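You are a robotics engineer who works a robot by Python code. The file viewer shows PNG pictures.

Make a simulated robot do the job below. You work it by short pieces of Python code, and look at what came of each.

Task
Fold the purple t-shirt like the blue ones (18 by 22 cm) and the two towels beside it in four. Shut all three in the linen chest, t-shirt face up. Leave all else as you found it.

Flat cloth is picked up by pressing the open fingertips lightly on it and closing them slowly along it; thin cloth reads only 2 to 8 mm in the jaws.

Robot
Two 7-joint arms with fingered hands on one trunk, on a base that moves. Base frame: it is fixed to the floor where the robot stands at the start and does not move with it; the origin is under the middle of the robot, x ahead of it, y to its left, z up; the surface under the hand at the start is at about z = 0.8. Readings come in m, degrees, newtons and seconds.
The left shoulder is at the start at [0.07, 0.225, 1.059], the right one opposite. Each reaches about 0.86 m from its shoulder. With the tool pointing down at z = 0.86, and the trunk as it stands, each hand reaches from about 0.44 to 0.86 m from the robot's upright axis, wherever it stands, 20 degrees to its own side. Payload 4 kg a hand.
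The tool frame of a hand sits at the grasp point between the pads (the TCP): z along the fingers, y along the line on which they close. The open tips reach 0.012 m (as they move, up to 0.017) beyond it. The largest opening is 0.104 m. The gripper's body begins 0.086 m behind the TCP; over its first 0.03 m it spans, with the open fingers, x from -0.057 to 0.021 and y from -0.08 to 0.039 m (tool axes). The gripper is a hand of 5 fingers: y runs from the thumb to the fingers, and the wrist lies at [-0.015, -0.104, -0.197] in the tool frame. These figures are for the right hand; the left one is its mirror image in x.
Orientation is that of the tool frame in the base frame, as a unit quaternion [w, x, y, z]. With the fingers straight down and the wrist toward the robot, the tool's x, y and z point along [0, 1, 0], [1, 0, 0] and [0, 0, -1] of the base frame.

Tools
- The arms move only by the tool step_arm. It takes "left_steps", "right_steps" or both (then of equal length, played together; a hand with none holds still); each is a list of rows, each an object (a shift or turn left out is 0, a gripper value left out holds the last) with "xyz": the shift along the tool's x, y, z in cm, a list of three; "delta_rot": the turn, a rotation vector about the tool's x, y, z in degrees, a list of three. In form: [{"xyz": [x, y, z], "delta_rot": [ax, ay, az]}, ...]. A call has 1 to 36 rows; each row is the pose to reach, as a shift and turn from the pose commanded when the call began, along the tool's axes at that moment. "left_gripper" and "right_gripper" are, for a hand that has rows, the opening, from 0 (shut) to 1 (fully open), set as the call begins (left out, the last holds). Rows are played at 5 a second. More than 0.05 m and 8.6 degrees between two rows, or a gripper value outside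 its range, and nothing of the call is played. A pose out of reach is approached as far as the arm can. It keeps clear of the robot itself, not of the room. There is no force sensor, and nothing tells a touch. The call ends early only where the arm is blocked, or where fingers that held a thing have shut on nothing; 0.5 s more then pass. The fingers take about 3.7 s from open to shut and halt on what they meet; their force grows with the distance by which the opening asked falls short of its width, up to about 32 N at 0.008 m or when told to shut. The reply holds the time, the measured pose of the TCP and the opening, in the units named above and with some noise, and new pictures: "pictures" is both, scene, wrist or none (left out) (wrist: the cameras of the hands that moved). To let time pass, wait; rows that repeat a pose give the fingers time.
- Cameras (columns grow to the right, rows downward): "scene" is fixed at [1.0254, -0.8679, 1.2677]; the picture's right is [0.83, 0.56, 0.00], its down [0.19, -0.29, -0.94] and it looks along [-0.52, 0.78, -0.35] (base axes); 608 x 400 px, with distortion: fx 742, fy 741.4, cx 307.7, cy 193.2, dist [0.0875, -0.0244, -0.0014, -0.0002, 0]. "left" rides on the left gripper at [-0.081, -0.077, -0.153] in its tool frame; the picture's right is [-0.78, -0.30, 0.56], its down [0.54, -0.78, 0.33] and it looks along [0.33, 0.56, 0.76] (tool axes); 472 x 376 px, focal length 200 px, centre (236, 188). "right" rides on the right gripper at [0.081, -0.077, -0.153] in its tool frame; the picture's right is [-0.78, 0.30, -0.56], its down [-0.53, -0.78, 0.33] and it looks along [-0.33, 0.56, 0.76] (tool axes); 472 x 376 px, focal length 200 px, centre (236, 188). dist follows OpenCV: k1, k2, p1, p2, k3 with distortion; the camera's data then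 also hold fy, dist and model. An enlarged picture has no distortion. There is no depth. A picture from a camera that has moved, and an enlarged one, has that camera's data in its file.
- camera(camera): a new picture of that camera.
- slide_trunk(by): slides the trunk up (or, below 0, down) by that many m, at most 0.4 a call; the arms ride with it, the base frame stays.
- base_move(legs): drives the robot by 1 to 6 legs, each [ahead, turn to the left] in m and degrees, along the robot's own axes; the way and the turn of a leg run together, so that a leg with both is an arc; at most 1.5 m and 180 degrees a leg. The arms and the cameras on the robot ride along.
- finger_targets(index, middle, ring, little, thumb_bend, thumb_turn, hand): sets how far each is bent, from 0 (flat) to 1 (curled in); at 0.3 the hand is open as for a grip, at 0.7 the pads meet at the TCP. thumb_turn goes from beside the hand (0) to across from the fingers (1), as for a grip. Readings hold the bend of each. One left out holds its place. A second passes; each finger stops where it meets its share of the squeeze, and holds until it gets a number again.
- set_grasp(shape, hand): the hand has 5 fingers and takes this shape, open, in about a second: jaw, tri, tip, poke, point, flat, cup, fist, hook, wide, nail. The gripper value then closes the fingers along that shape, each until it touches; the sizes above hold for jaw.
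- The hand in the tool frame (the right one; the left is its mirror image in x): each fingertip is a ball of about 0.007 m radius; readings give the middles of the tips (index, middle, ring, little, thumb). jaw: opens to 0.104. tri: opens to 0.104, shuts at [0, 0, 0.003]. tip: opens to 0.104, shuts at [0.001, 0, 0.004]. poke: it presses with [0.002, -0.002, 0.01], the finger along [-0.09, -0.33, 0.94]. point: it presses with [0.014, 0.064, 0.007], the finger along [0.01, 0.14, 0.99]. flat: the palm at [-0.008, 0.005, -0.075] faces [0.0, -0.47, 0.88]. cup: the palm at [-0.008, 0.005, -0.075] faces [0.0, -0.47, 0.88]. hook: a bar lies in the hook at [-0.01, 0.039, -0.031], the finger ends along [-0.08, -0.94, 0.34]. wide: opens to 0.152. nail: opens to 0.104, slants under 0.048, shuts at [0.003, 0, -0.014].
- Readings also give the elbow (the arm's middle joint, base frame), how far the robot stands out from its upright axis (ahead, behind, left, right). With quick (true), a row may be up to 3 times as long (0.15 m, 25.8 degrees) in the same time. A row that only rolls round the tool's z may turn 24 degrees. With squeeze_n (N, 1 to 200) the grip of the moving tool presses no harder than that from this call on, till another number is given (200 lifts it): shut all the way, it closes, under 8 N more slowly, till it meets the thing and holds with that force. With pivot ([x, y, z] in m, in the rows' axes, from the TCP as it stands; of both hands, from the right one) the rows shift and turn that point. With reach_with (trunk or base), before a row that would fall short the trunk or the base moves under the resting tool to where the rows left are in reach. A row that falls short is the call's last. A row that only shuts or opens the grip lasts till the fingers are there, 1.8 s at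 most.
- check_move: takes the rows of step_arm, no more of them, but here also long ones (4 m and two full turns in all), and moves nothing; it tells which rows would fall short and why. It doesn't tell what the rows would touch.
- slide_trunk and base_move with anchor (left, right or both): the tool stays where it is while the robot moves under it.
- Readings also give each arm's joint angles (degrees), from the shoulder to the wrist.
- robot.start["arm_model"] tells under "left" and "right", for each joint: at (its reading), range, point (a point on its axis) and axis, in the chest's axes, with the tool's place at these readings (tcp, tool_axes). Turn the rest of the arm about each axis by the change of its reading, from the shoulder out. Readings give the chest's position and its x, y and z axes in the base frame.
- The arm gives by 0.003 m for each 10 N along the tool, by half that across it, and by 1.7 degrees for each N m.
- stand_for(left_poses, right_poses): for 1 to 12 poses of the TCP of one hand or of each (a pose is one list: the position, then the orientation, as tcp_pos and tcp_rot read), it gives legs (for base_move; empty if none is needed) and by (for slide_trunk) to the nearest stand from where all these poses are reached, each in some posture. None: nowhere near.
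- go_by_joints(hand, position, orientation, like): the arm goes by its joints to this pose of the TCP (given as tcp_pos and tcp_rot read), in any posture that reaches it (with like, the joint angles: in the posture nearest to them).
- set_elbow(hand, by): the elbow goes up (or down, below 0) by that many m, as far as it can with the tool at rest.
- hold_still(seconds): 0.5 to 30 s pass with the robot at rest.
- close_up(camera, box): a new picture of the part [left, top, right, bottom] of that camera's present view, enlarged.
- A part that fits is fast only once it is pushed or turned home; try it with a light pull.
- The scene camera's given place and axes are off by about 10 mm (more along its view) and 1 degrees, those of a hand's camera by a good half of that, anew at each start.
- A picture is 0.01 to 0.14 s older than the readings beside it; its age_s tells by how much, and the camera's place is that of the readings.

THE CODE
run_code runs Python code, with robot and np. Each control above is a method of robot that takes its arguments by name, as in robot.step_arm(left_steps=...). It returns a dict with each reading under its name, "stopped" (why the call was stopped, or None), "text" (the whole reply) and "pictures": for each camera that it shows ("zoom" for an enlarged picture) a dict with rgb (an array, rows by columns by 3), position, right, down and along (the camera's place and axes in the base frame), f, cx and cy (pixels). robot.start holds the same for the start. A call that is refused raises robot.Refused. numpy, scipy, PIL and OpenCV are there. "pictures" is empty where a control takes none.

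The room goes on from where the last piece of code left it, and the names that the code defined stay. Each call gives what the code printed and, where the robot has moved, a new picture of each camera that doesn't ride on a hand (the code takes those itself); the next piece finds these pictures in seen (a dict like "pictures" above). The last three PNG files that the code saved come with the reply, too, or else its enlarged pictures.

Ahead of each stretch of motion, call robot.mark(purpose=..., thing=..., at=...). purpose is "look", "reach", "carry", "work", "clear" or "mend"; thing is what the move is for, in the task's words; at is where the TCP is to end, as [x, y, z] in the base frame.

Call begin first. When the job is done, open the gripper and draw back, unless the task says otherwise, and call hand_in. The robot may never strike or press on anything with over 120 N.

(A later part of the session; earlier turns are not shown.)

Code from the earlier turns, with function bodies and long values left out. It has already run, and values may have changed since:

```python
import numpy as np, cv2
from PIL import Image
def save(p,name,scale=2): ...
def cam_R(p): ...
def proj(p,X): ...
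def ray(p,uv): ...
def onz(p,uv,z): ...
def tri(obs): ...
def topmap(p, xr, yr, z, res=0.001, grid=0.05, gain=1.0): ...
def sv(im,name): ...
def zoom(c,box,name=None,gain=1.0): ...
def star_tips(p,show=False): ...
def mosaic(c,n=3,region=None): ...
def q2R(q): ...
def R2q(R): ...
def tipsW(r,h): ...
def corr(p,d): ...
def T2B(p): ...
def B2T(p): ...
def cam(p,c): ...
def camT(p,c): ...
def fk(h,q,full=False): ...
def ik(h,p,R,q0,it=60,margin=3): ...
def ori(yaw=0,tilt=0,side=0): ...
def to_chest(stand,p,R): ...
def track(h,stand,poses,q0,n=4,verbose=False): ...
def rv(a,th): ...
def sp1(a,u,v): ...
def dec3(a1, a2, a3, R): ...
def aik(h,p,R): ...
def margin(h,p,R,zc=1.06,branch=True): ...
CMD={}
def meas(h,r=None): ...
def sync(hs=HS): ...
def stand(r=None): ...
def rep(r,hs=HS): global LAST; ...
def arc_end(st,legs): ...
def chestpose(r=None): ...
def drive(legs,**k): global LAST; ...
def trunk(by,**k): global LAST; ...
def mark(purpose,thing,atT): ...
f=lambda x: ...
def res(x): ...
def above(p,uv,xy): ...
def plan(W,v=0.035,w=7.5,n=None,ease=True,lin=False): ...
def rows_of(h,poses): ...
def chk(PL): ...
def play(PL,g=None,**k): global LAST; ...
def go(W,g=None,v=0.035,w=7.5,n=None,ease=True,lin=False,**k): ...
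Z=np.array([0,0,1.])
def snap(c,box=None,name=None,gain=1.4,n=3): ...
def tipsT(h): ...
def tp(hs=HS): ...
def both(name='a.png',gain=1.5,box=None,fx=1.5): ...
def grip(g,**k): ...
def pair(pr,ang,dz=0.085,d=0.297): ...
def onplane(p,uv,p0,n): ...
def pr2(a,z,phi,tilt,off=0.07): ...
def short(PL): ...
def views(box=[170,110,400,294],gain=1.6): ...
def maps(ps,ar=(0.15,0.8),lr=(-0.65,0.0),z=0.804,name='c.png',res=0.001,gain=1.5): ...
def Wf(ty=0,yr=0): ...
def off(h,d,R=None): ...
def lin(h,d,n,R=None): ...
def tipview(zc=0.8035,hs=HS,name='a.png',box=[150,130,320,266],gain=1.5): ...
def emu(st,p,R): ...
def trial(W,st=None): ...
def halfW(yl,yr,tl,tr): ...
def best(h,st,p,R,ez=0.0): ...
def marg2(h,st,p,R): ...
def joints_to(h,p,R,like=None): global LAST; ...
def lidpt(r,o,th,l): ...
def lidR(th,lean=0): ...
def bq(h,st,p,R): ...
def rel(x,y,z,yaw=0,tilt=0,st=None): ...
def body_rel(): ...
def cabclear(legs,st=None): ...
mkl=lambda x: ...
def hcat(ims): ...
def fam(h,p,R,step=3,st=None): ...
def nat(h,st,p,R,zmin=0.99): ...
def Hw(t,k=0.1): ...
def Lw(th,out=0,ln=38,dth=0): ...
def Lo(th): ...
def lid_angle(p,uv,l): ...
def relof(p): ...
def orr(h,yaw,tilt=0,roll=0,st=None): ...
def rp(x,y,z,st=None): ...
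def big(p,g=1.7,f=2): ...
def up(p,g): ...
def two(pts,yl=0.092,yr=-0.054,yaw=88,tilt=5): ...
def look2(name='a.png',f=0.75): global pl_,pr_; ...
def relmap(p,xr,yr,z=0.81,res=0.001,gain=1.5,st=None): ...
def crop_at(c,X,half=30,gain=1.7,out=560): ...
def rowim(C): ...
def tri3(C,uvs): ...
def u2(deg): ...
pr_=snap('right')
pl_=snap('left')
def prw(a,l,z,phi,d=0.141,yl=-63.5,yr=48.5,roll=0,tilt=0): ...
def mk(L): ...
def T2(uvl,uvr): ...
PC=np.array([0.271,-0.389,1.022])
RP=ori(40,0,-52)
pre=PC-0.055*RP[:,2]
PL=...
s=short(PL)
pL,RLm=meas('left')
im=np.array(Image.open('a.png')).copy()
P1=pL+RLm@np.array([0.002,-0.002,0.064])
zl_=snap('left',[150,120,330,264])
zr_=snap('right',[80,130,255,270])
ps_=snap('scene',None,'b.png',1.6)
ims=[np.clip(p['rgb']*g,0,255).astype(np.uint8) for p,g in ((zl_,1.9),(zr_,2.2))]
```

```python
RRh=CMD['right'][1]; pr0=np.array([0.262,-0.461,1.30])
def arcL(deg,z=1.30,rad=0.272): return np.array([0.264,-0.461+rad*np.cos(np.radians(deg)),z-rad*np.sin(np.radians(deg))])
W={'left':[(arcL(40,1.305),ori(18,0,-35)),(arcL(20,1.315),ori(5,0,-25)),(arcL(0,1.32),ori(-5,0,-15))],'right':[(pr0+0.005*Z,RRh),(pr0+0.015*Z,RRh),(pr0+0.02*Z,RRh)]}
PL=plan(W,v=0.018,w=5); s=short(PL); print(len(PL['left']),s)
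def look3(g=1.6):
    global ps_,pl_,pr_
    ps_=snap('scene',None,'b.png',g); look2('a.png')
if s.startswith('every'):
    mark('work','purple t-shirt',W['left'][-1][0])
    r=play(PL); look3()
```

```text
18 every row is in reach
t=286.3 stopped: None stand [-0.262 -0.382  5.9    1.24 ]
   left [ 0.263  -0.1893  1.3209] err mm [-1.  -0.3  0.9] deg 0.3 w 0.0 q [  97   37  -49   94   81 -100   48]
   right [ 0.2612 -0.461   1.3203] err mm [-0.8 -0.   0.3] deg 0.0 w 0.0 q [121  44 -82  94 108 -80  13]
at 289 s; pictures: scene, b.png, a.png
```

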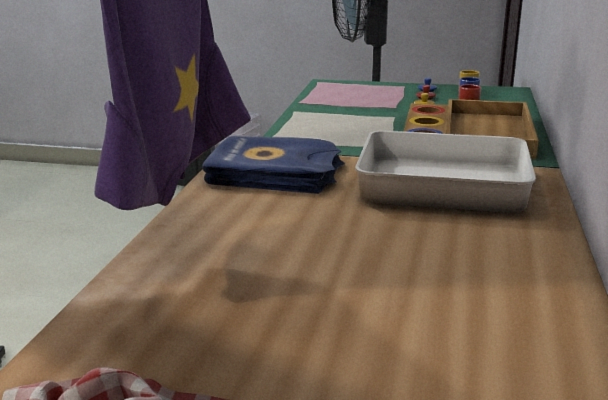

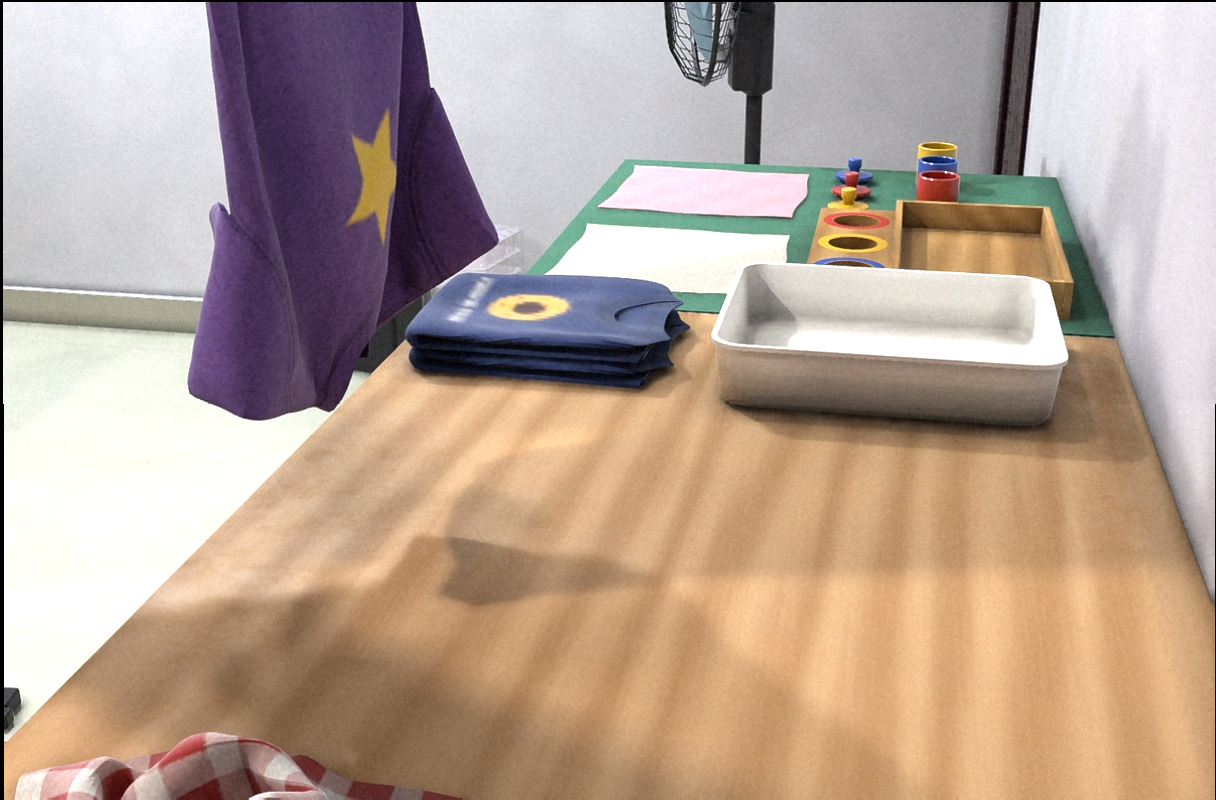

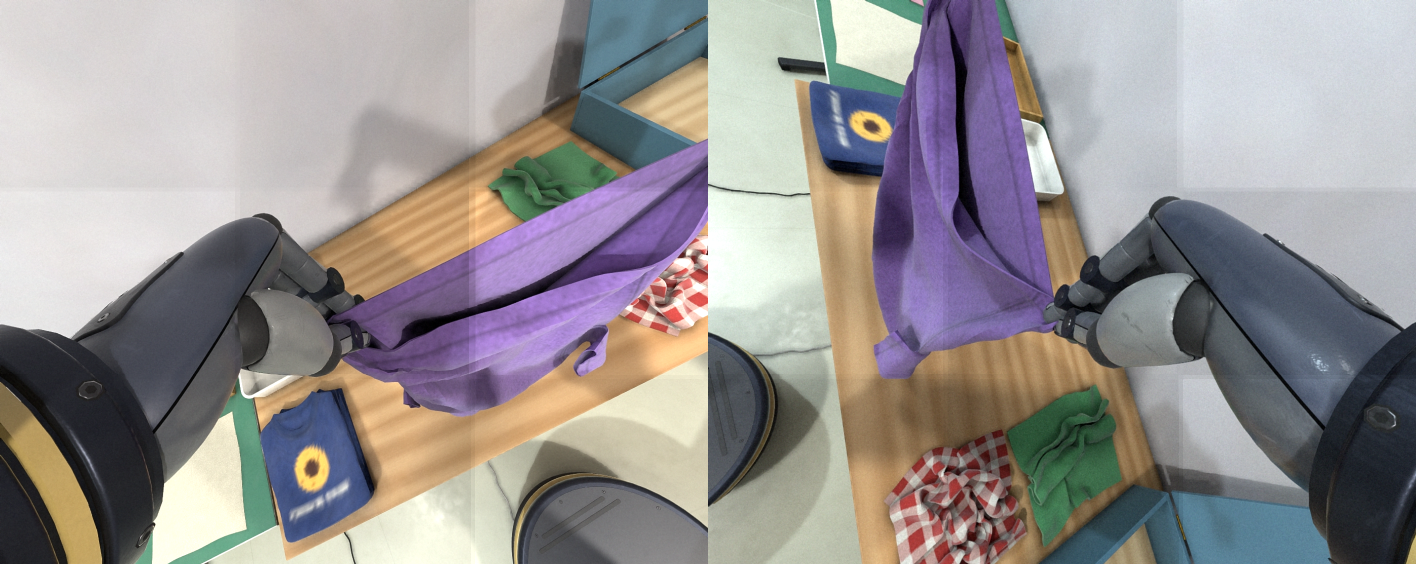

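```python
print([onplane(ps_,uv,[0,l_,0],[0,1,0]).round(3) for uv,l_ in [((330,410),-0.37),((255,418),-0.48),((497,240),-0.12),((190,390),-0.54)]])
def lay(a,z,tl=0,sd=-10): return {'left':(np.array([a,-0.180,z]),ori(-5,tl,sd)),'right':(np.array([a,-0.451,z]),ori(49.5,tl*0.7))}
W=mk([lay(0.215,1.29,0,-15),lay(0.195,1.255,0,-15),lay(0.21,1.228,0,-14),lay(0.262,1.20,0,-13),lay(0.356,1.14,0,-12),lay(0.42,1.092,0,-10)])
PL=plan(W,v=0.017,w=5); s=short(PL); print(len(PL['left']),s)
if s.startswith('every'):
    mark('work','purple t-shirt',W['right'][-1][0])
    r=play(PL); look3()
```

```text
[array([ 0.26 , -0.37 ,  0.911]), array([ 0.26 , -0.48 ,  0.949]), array([ 0.306, -0.12 ,  0.96 ]), array([ 0.253, -0.54 ,  0.989])]
24 every row is in reach
t=294.1 stopped: None stand [-0.262 -0.382  5.9    1.24 ]
   left [ 0.4188 -0.1803  1.0924] err mm [-1.2 -0.3  0.4] deg 0.4 w 0.0 q [ 77  29 -59  74  62 -73  31]
   right [ 0.4196 -0.451   1.0922] err mm [-0.4 -0.   0.2] deg 0.2 w 0.0 q [ 95  35 -90  74  97 -57  -6]
at 294 s; pictures: scene, b.png, a.png
```

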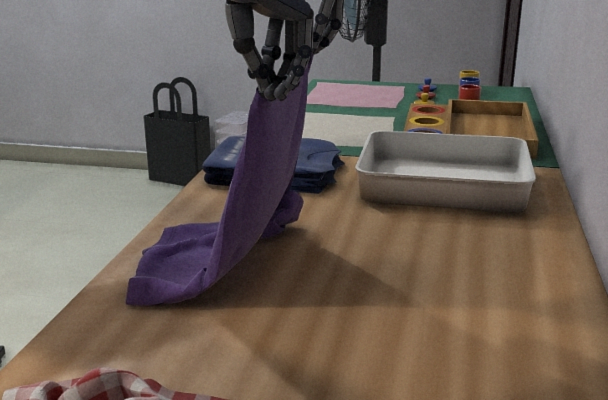

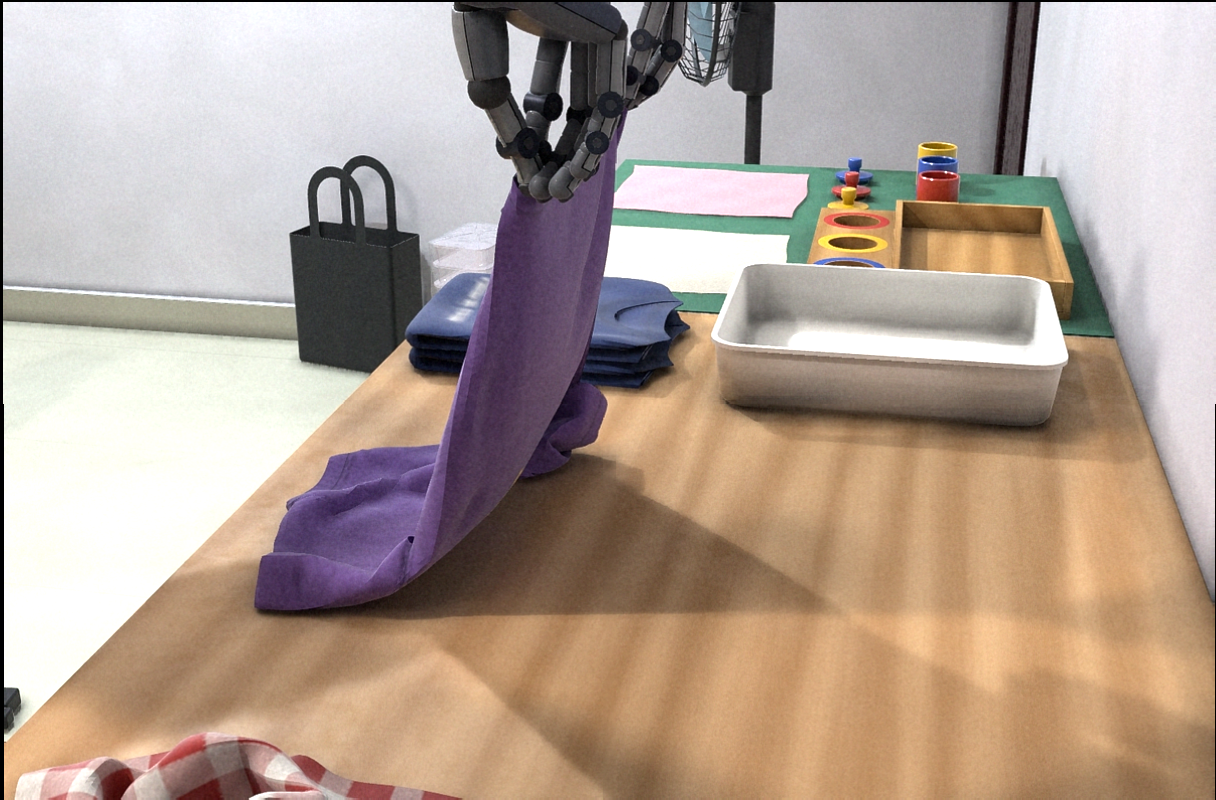

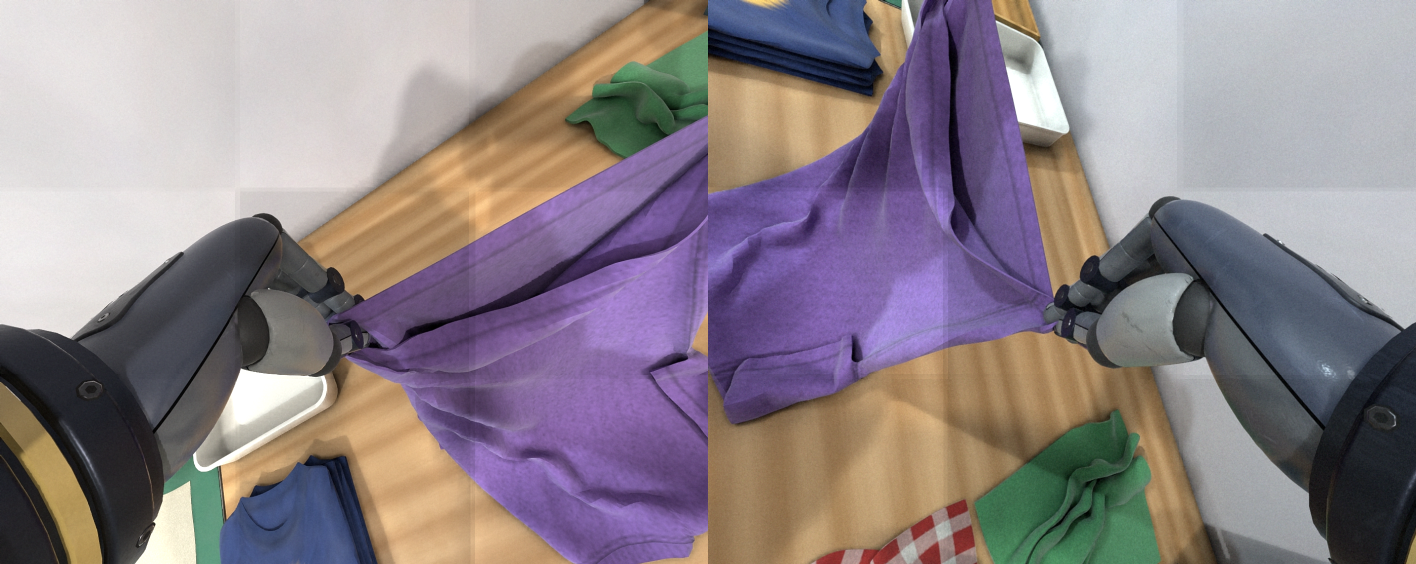

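```python
XS=np.array([0.26,-0.47,0.83])
CS=[crop_at('left',XS,50),crop_at('right',XS,50,2.0),crop_at('scene',XS,70)]
sv(rowim(CS),'a.png')
maps([pl_,pr_],ar=(0.12,0.5),lr=(-0.6,-0.1),z=0.806,res=0.0008)
print([ (c[0]['position']).round(3) for c in CS])
```

```text
[array([ 0.336, -0.223,  1.259]), array([ 0.31 , -0.462,  1.236]), array([ 0.612, -1.217,  1.274])]
at 294 s; pictures: a.png, c.png
```

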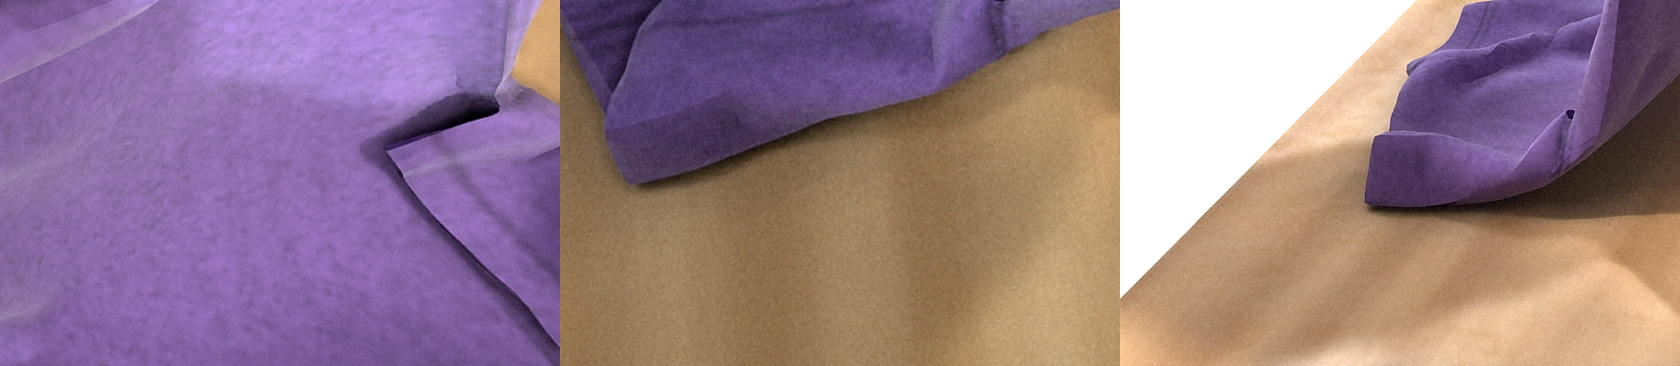

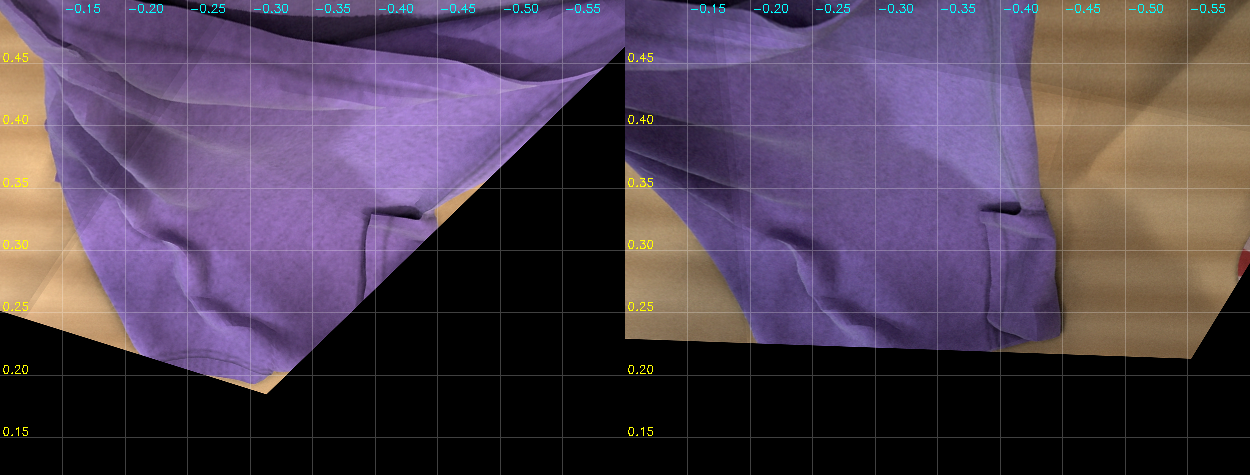

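```python
zr_=snap('right',[0,215,110,303]); zs_=snap('scene',[110,240,230,320])
sv(np.hstack([cv2.resize(np.clip(zr_['rgb']*2.2,0,255).astype(np.uint8),None,fx=2,fy=2,interpolation=cv2.INTER_CUBIC),cv2.resize(np.clip(zs_['rgb']*2.2,0,255).astype(np.uint8),None,fx=1.88,fy=1.88,interpolation=cv2.INTER_CUBIC)[:752]]),'a.png')
print(zr_['rgb'].shape,zs_['rgb'].shape)
print('cuff low corner',tri([(CS[0][0],np.array((387,150))/CS[0][1]),(CS[2][0],(np.array((1567,111))-[1120,0])/CS[2][1]),(pr_,(np.array((850,337))-[708,0])*2)]))
print('tip',tri([(CS[2][0],(np.array((1392,132))-[1120,0])/CS[2][1]),(pr_,(np.array((735,368))-[708,0])*2)]))
```

```text
Traceback (most recent call last):
  File "code108", line 2, in <module>
    sv(np.hstack([cv2.resize(np.clip(zr_['rgb']*2.2,0,255).astype(np.uint8),None,fx=2,fy=2,interpolation=cv2.INTER_CUBIC),cv2.resize(np.clip(zs_['rgb']*2.2,0,255).astype(np.uint8),None,fx=1.88,fy=1.88,interpolation=cv2.INTER_CUBIC)[:752]]),'a.png')
       ~~~~~~~~~^^^^^^^^^^^^^^^^^^^^^^^^^^^^^^^^^^^^^^^^^^^^^^^^^^^^^^^^^^^^^^^^^^^^^^^^^^^^^^^^^^^^^^^^^^^^^^^^^^^^^^^^^^^^^^^^^^^^^^^^^^^^^^^^^^^^^^^^^^^^^^^^^^^^^^^^^^^^^^^^^^^^^^^^^^^^^^^^^^^^^^^^^^^^^^^^^^^^^^^^^^^^^^^^^^^^^^^^^^^^^^^
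ValueError: all the input array dimensions except for the concatenation axis must match exactly, but along dimension 0, the array at index 0 has size 752 and the array at index 1 has size 746
at 294 s; pictures: 1078_zoom.png, 1079_zoom.png
```

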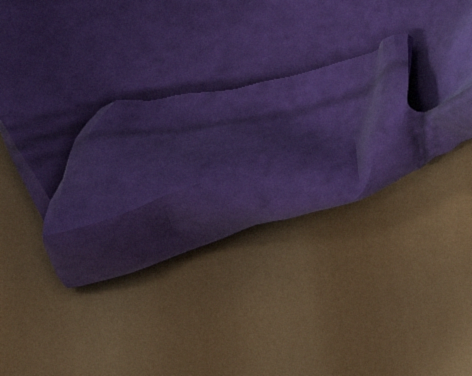

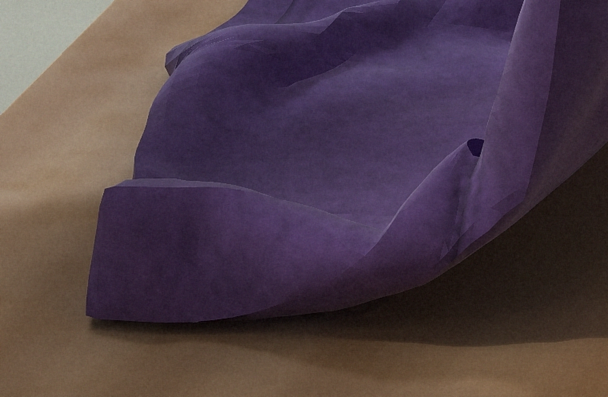

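```python
for nm,a_,b_ in [('tip',(115,100),(126,180)),('shoulder bend',(45,233),(105,187)),('fold bottom',(72,288),(86,315)),('cuff low',(405,36),(468,140)),('cuff mid',(300,68),(330,215))]:
    X,e=tri([(zr_,np.array(a_,float)),(zs_,np.array(b_,float))]); print(nm,X.round(4),np.round(e,4))
print('cuff low LR',tri([(CS[0][0],np.array((387,150))/CS[0][1]),(zr_,np.array((405,36.)))]))
```

```text
tip [ 0.236  -0.3963  0.8178] [0.0131 0.0131]
shoulder bend [ 0.2327 -0.4309  0.8325] [0.0005 0.0005]
fold bottom [ 0.2325 -0.4482  0.8048] [0.0005 0.0005]
cuff low [ 0.3236 -0.3928  0.8373] [0.0061 0.0061]
cuff mid [ 0.2882 -0.3948  0.8127] [0.0094 0.0094]
cuff low LR (array([ 0.32952125, -0.38865187,  0.82828229]), [0.00013484571132187518, 0.0001348457113218829])
at 294 s; pictures: none, as the robot has not moved
```

```python
mark('mend','purple t-shirt',[0.47,-0.25,0.94])
r=go({'left':[(np.array([0.465,-0.245,0.95]),ori(-5,0,-5))]},v=0.025)
RS=ori(50,0)
W={'left':[(np.array([0.465,-0.235,0.975]),ori(-5,0,-3)),(np.array([0.40,-0.21,1.0]),ori(8,0)),(np.array([0.29,-0.27,0.93]),ori(35,0)),(np.array([0.255,-0.345,0.86]),RS)]}
r=play({'left':lin('left',[0,0.002,0.004],4)},{'left':0.25})
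PL=plan(W,v=0.03); s=short(PL); print(len(PL['left']),s)
if s.startswith('every'):
    r=play(PL); look3()
```

```text
t=296.6 stopped: None stand [-0.262 -0.382  5.9    1.24 ]
   left [ 0.4643 -0.2448  0.9502] err mm [-0.7  0.2  0.2] deg 0.2 w 0.0 q [ 70  13 -67  54  50 -58  30]
t=297.8 stopped: None stand [-0.262 -0.382  5.9    1.24 ]
   left [ 0.4647 -0.2425  0.955 ] err mm [-0.3  0.5  1. ] deg 0.2 w 0.0277 q [ 71  13 -67  54  51 -58  30]
14 every row is in reach
t=301.1 stopped: None stand [-0.262 -0.382  5.9    1.24 ]
   left [ 0.2543 -0.3447  0.8601] err mm [-0.7  0.3  0.1] deg 0.3 w 0.027 q [  54    2  -79   83   19 -110  112]
at 301 s; pictures: scene, b.png, a.png
```

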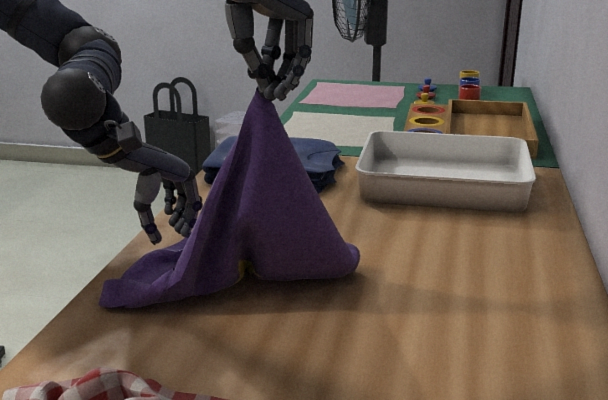

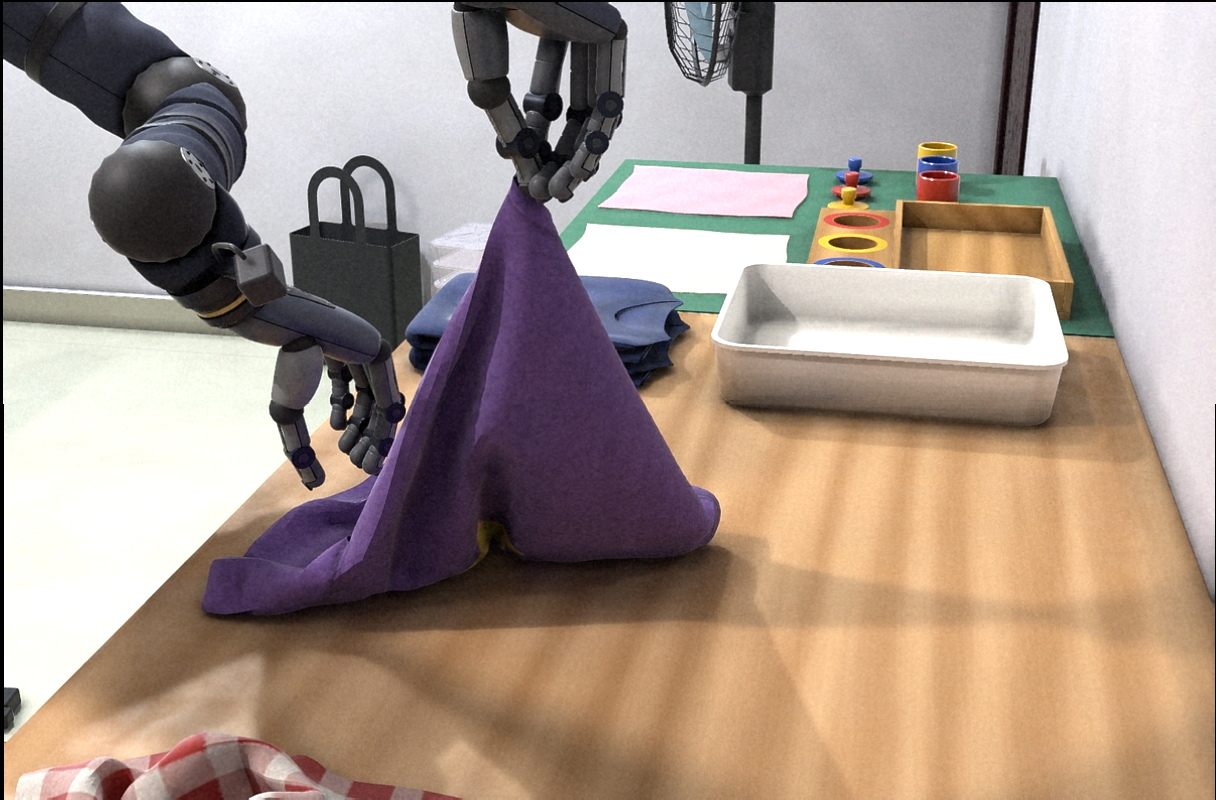

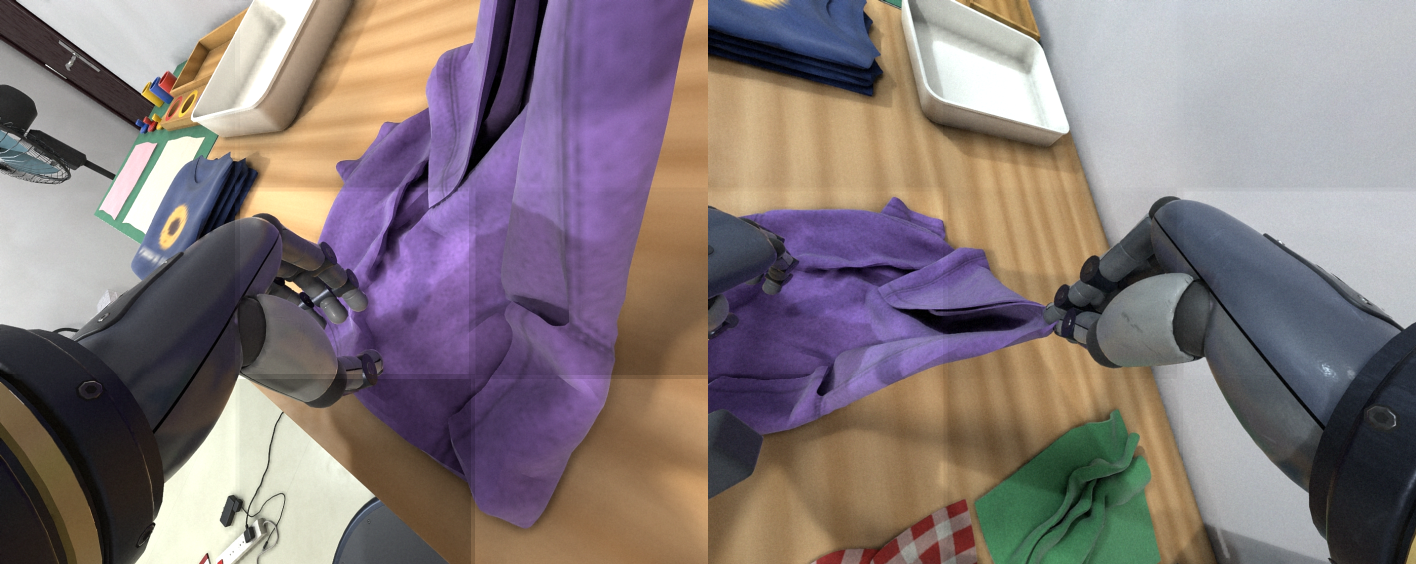

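```python
zl_=snap('left',[270,220,420,362]); zs_=snap('scene',[85,240,205,320])
i1=cv2.resize(np.clip(zl_['rgb']*2.2,0,255).astype(np.uint8),None,fx=2,fy=2,interpolation=cv2.INTER_CUBIC); i2=np.clip(zs_['rgb']*2.4,0,255).astype(np.uint8); i2=cv2.resize(i2,None,fx=2,fy=2,interpolation=cv2.INTER_CUBIC)[:752]
sv(np.hstack([i1,i2]),'a.png'); print(i1.shape,i2.shape)
maps([pl_],ar=(0.12,0.45),lr=(-0.56,-0.25),z=0.812,res=0.0005)
```

```text
(752, 944, 3) (752, 1216, 3)
at 301 s; pictures: c.png
```

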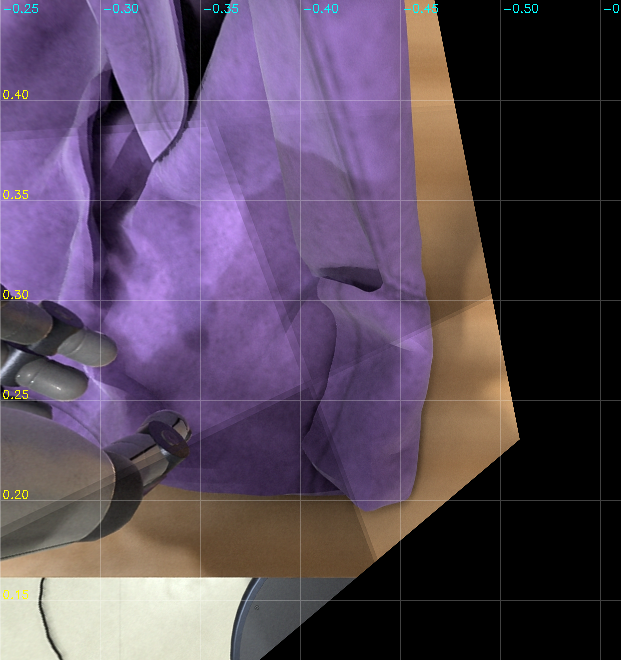

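```python
W={'left':[(np.array([0.245,-0.358,0.832]),RS),(np.array([0.243,-0.375,0.821]),RS),(np.array([0.242,-0.45,0.823]),RS),(np.array([0.242,-0.50,0.825]),RS),(np.array([0.242,-0.525,0.83]),RS)]}
PL=plan(W,v=0.016); s=short(PL); print(len(PL['left']),s)
if s.startswith('every'):
    mark('mend','purple t-shirt',W['left'][-1][0])
    r=play(PL); look3()
```

```text
15 left hand would fall short: row 10, 11, 12, 13, 14, 15 (row 10: the arm would meet the robot's body; short by 0.008 m and 0.0 degrees; no clear posture reaches the last pose from here; it does with the tool turned by [-27.0, -14.0, 0.0] degrees about the base axes; with reach_with the robot looks for a place from which the rows
at 301 s; pictures: scene
```

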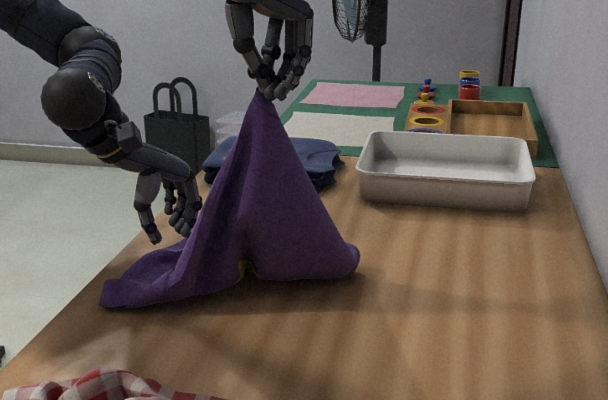

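```python
for yw,t_,sd in [(35,0,0),(25,0,0),(10,0,0),(35,0,-12),(45,0,-15),(25,0,-10)]:
    R_=ori(yw,t_,sd)
    W={'left':[(np.array([0.245,-0.358,0.832]),R_),(np.array([0.243,-0.375,0.821]),R_),(np.array([0.242,-0.45,0.823]),R_),(np.array([0.238,-0.53,0.815]),R_)]}
    print(yw,t_,sd,short(plan(W,v=0.016))[:150])
```

```text
35 0 0 left hand would fall short: row 12, 13, 14, 15 (row 12: the arm would meet the robot's body; short by 0.016 m and 0.0 degrees; no clear posture reache
25 0 0 left hand would fall short: row 14, 15, 16 (row 14: the arm would meet the robot's body; short by 0.013 m and 0.0 degrees; the last pose is in reach w
10 0 0 every row is in reach
35 0 -12 left hand would fall short: row 15, 16 (row 15: the arm would meet the robot's body; short by 0.01 m and 0.0 degrees; the last pose is in reach with t
45 0 -15 left hand would fall short: row 13, 14, 15 (row 13: the arm would meet the robot's body; short by 0.01 m and 0.0 degrees; the last pose is in reach wi
25 0 -10 every row is in reach
at 301 s; pictures: scene
```

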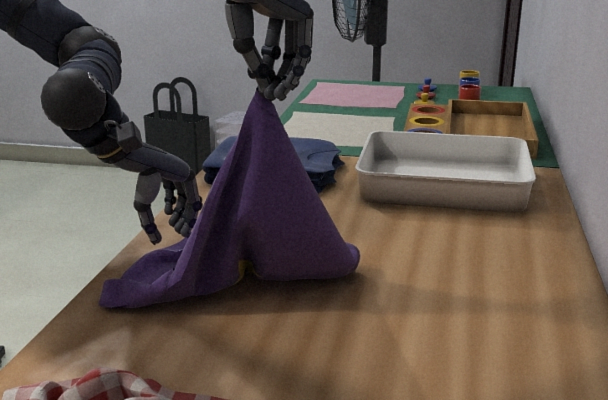

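```python
RS=ori(25,0,-10)
W={'left':[(np.array([0.243,-0.362,0.835]),ori(32,0,-6)),(np.array([0.241,-0.382,0.821]),RS),(np.array([0.240,-0.45,0.823]),RS),(np.array([0.240,-0.50,0.825]),RS),(np.array([0.24,-0.522,0.832]),RS)]}
PL=plan(W,v=0.016); s=short(PL); print(len(PL['left']),s)
if s.startswith('every'):
    mark('mend','purple t-shirt',W['left'][-1][0])
    r=play(PL); look3(); tp(('left',))
```

```text
15 every row is in reach
t=304.7 stopped: None stand [-0.262 -0.382  5.9    1.24 ]
   left [ 0.2397 -0.5222  0.8324] err mm [-0.3 -0.2  0.4] deg 0.3 w 0.027 q [ 52 -14 -87  70  12 -89 107]
     left tips z [0.8294 0.8267 0.8274 0.8366 0.8292] y [ 0.0199  0.0206  0.0195  0.0215 -0.021 ] [0.6, 0.6, 0.6, 0.6, 0.6, 1.0]
at 305 s; pictures: scene, b.png, a.png
```

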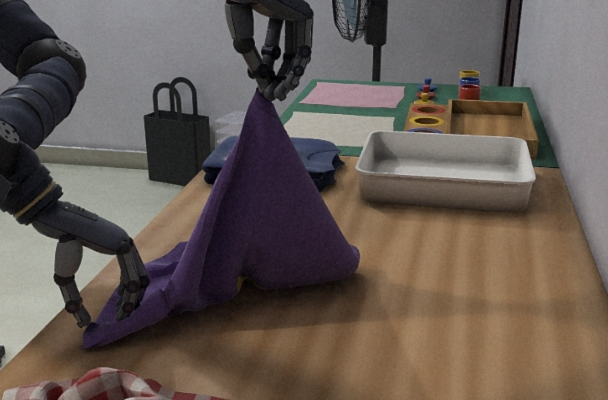

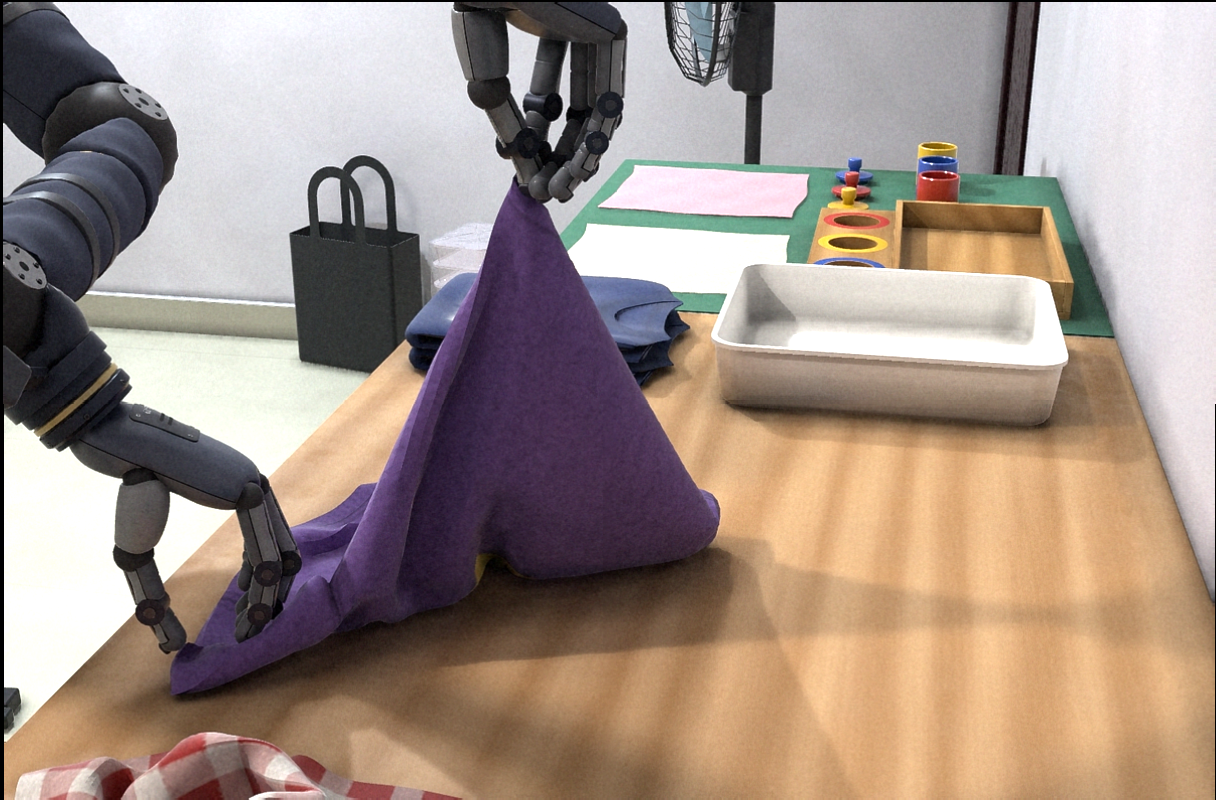

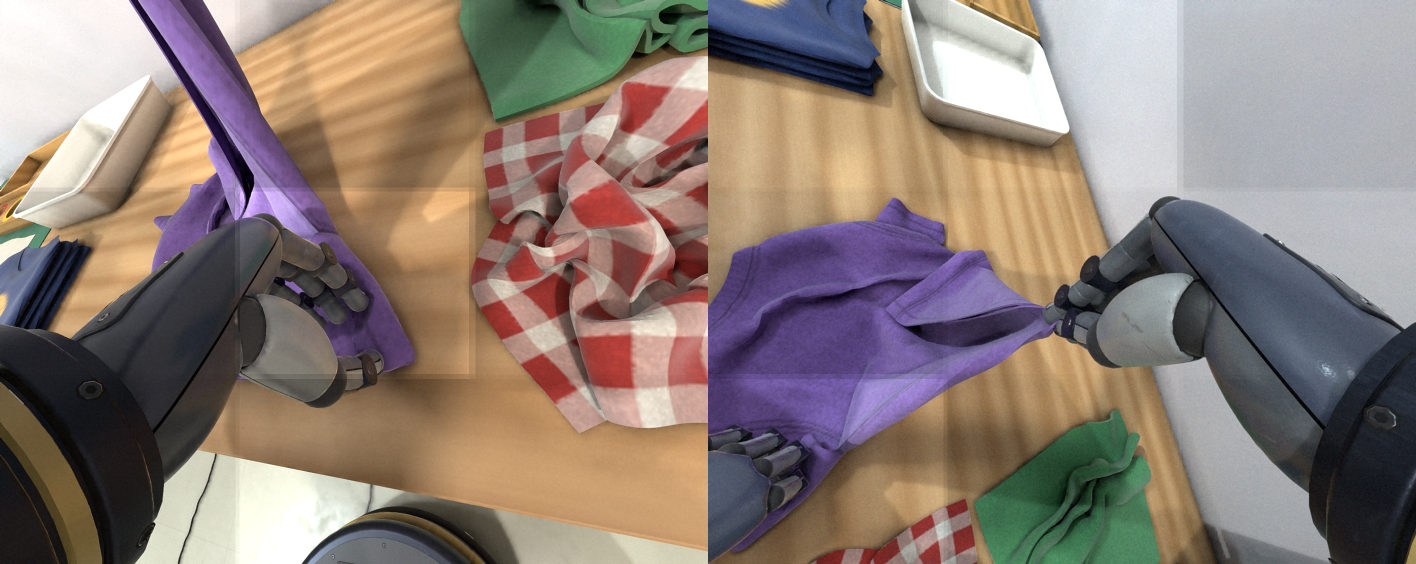

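```python
zl_=snap('left',[190,160,310,256]); zs_=snap('scene',[60,280,180,360]); zr_=snap('right',[0,280,120,376])
i1=cv2.resize(np.clip(zl_['rgb']*2.2,0,255).astype(np.uint8),None,fx=2,fy=2,interpolation=cv2.INTER_CUBIC); i2=np.clip(zs_['rgb']*2.6,0,255).astype(np.uint8); i2=cv2.resize(i2,None,fx=2,fy=2,interpolation=cv2.INTER_CUBIC)
sv(i1,'a.png'); sv(i2,'b.png'); sv(cv2.resize(np.clip(zr_['rgb']*2.4,0,255).astype(np.uint8),None,fx=2,fy=2,interpolation=cv2.INTER_CUBIC),'c.png'); print(tipsT('left').round(4))
```

```text
[[ 0.2606 -0.52    0.8294]
 [ 0.2541 -0.5045  0.8267]
 [ 0.2456 -0.489   0.8274]
 [ 0.2409 -0.4743  0.8366]
 [ 0.2208 -0.5314  0.8292]]
at 305 s; pictures: a.png, b.png, c.png
```

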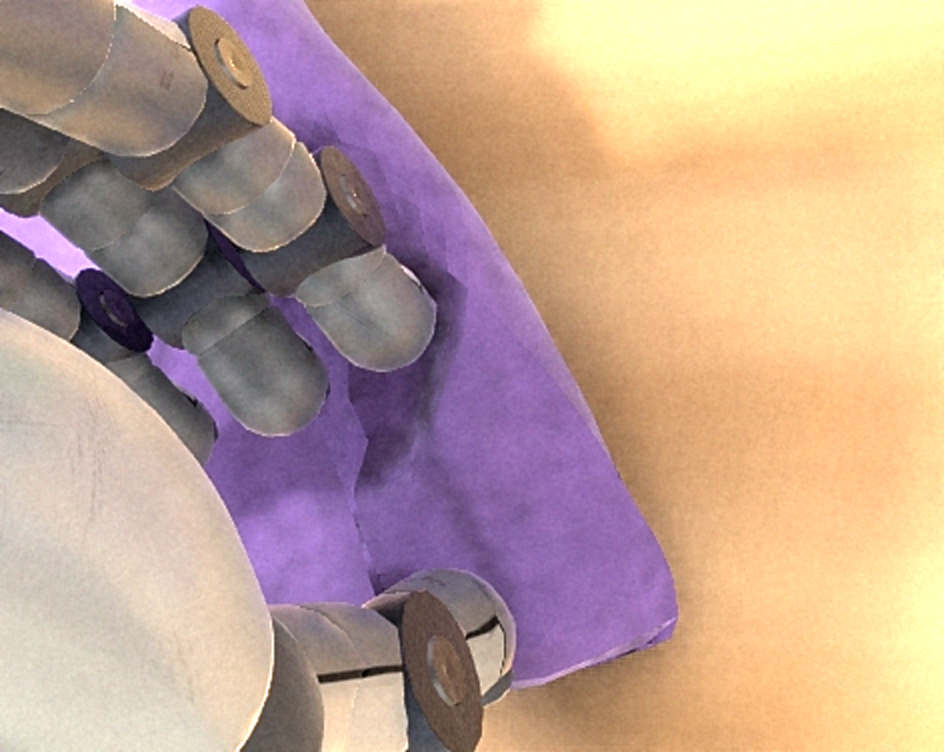

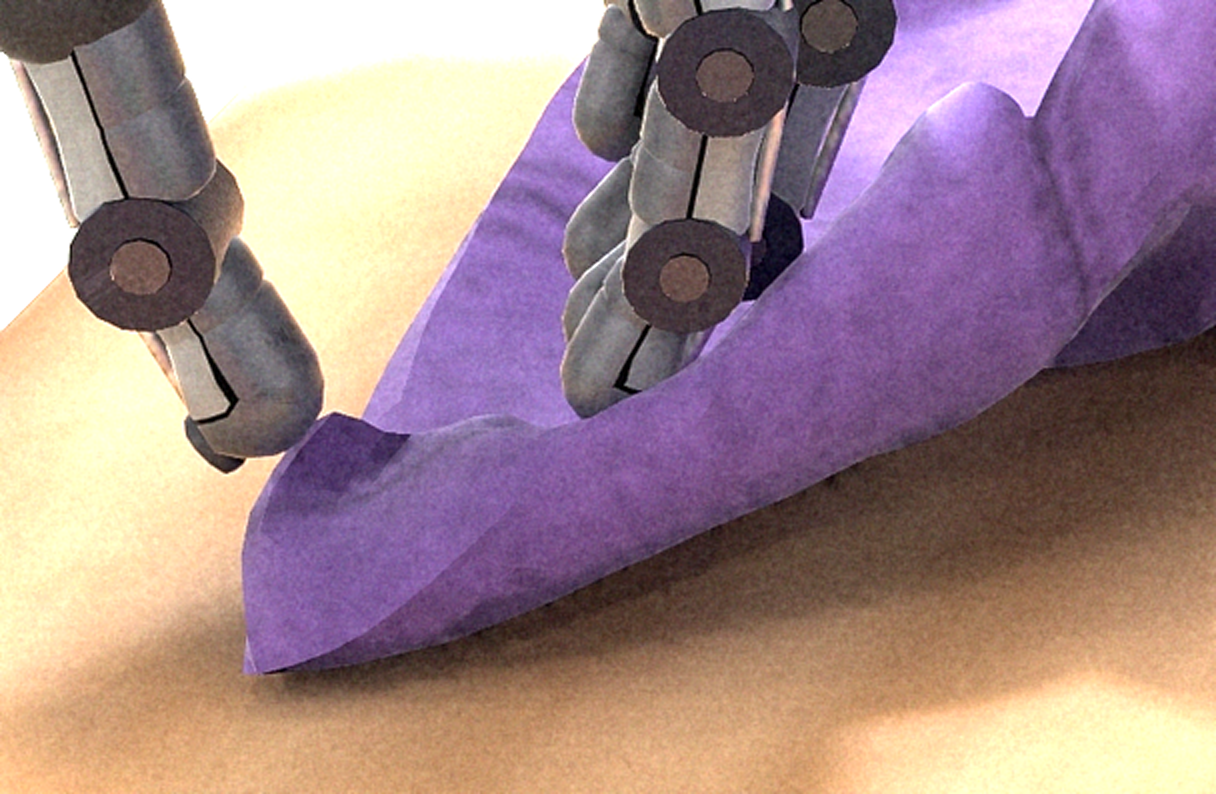

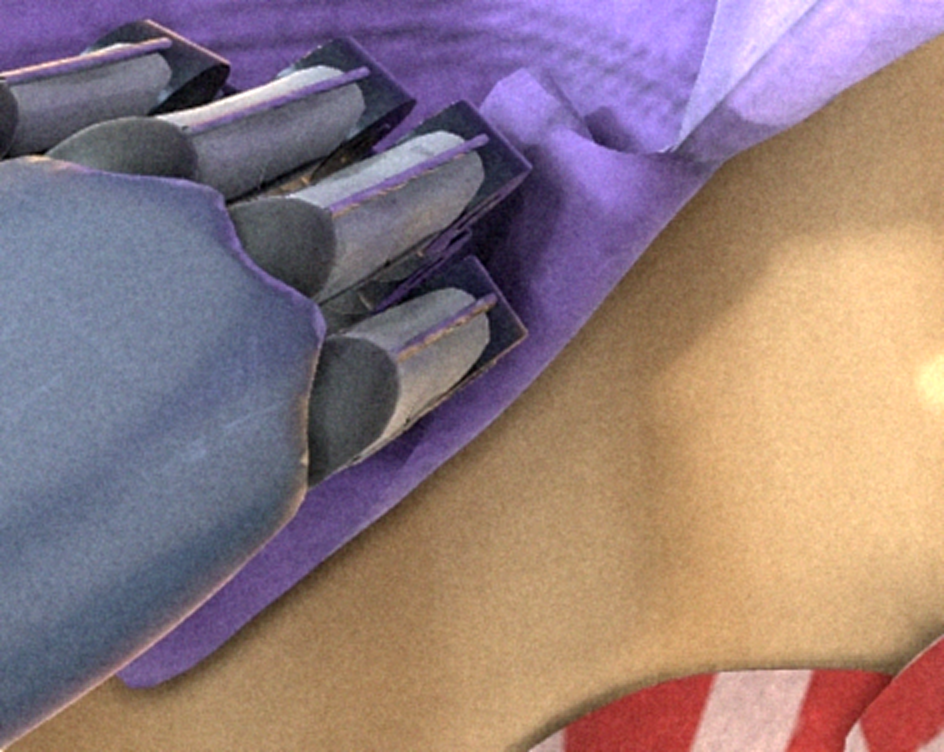

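```python
RS=ori(20,0,-8); G=np.array([0.235,-0.534,0])
PL=plan({'left':[(G+0.828*Z,RS),(G+0.8125*Z,RS)]},v=0.012); s=short(PL); print(s)
if s.startswith('every'):
    mark('reach','purple t-shirt',G+0.8125*Z)
    r=play(PL); tp(('left',))
    mark('work','purple t-shirt',[0.225,-0.50,0.93])
    r=grip({'left':0}); tp(('left',))
    r=go({'left':[(np.array([0.22,-0.49,0.93]),ori(18,0,-6))]},v=0.022)
    look3()
```

```text
every row is in reach
t=306.1 stopped: None stand [-0.262 -0.381  5.9    1.24 ]
   left [ 0.2347 -0.5338  0.8149] err mm [-0.3  0.2  2.4] deg 0.3 w 0.0274 q [ 51 -16 -89  66  12 -85 103]
     left tips z [0.8117 0.8109 0.8108 0.8205 0.8116] y [ 0.0199  0.0202  0.0195  0.0215 -0.021 ] [0.6, 0.6, 0.6, 0.6, 0.6, 1.0]
t=308.2 stopped: None stand [-0.262 -0.382  5.9    1.24 ]
   left [ 0.2344 -0.5342  0.8151] err mm [-0.6 -0.2  2.6] deg 0.3 w 0.0 q [ 51 -16 -89  66  12 -85 103]
     left tips z [0.8115 0.8111 0.8107 0.821  0.8117] y [ 0.0043  0.0026 -0.0009  0.0015 -0.0065] [0.69, 0.71, 0.72, 0.72, 0.7, 1.0]
t=310.1 stopped: None stand [-0.262 -0.382  5.9    1.241]
   left [ 0.2196 -0.4897  0.9305] err mm [-0.4  0.3  0.5] deg 0.3 w 0.0 q [  65   -7  -87   90   28 -100  104]
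at 311 s; pictures: scene, b.png, a.png
```

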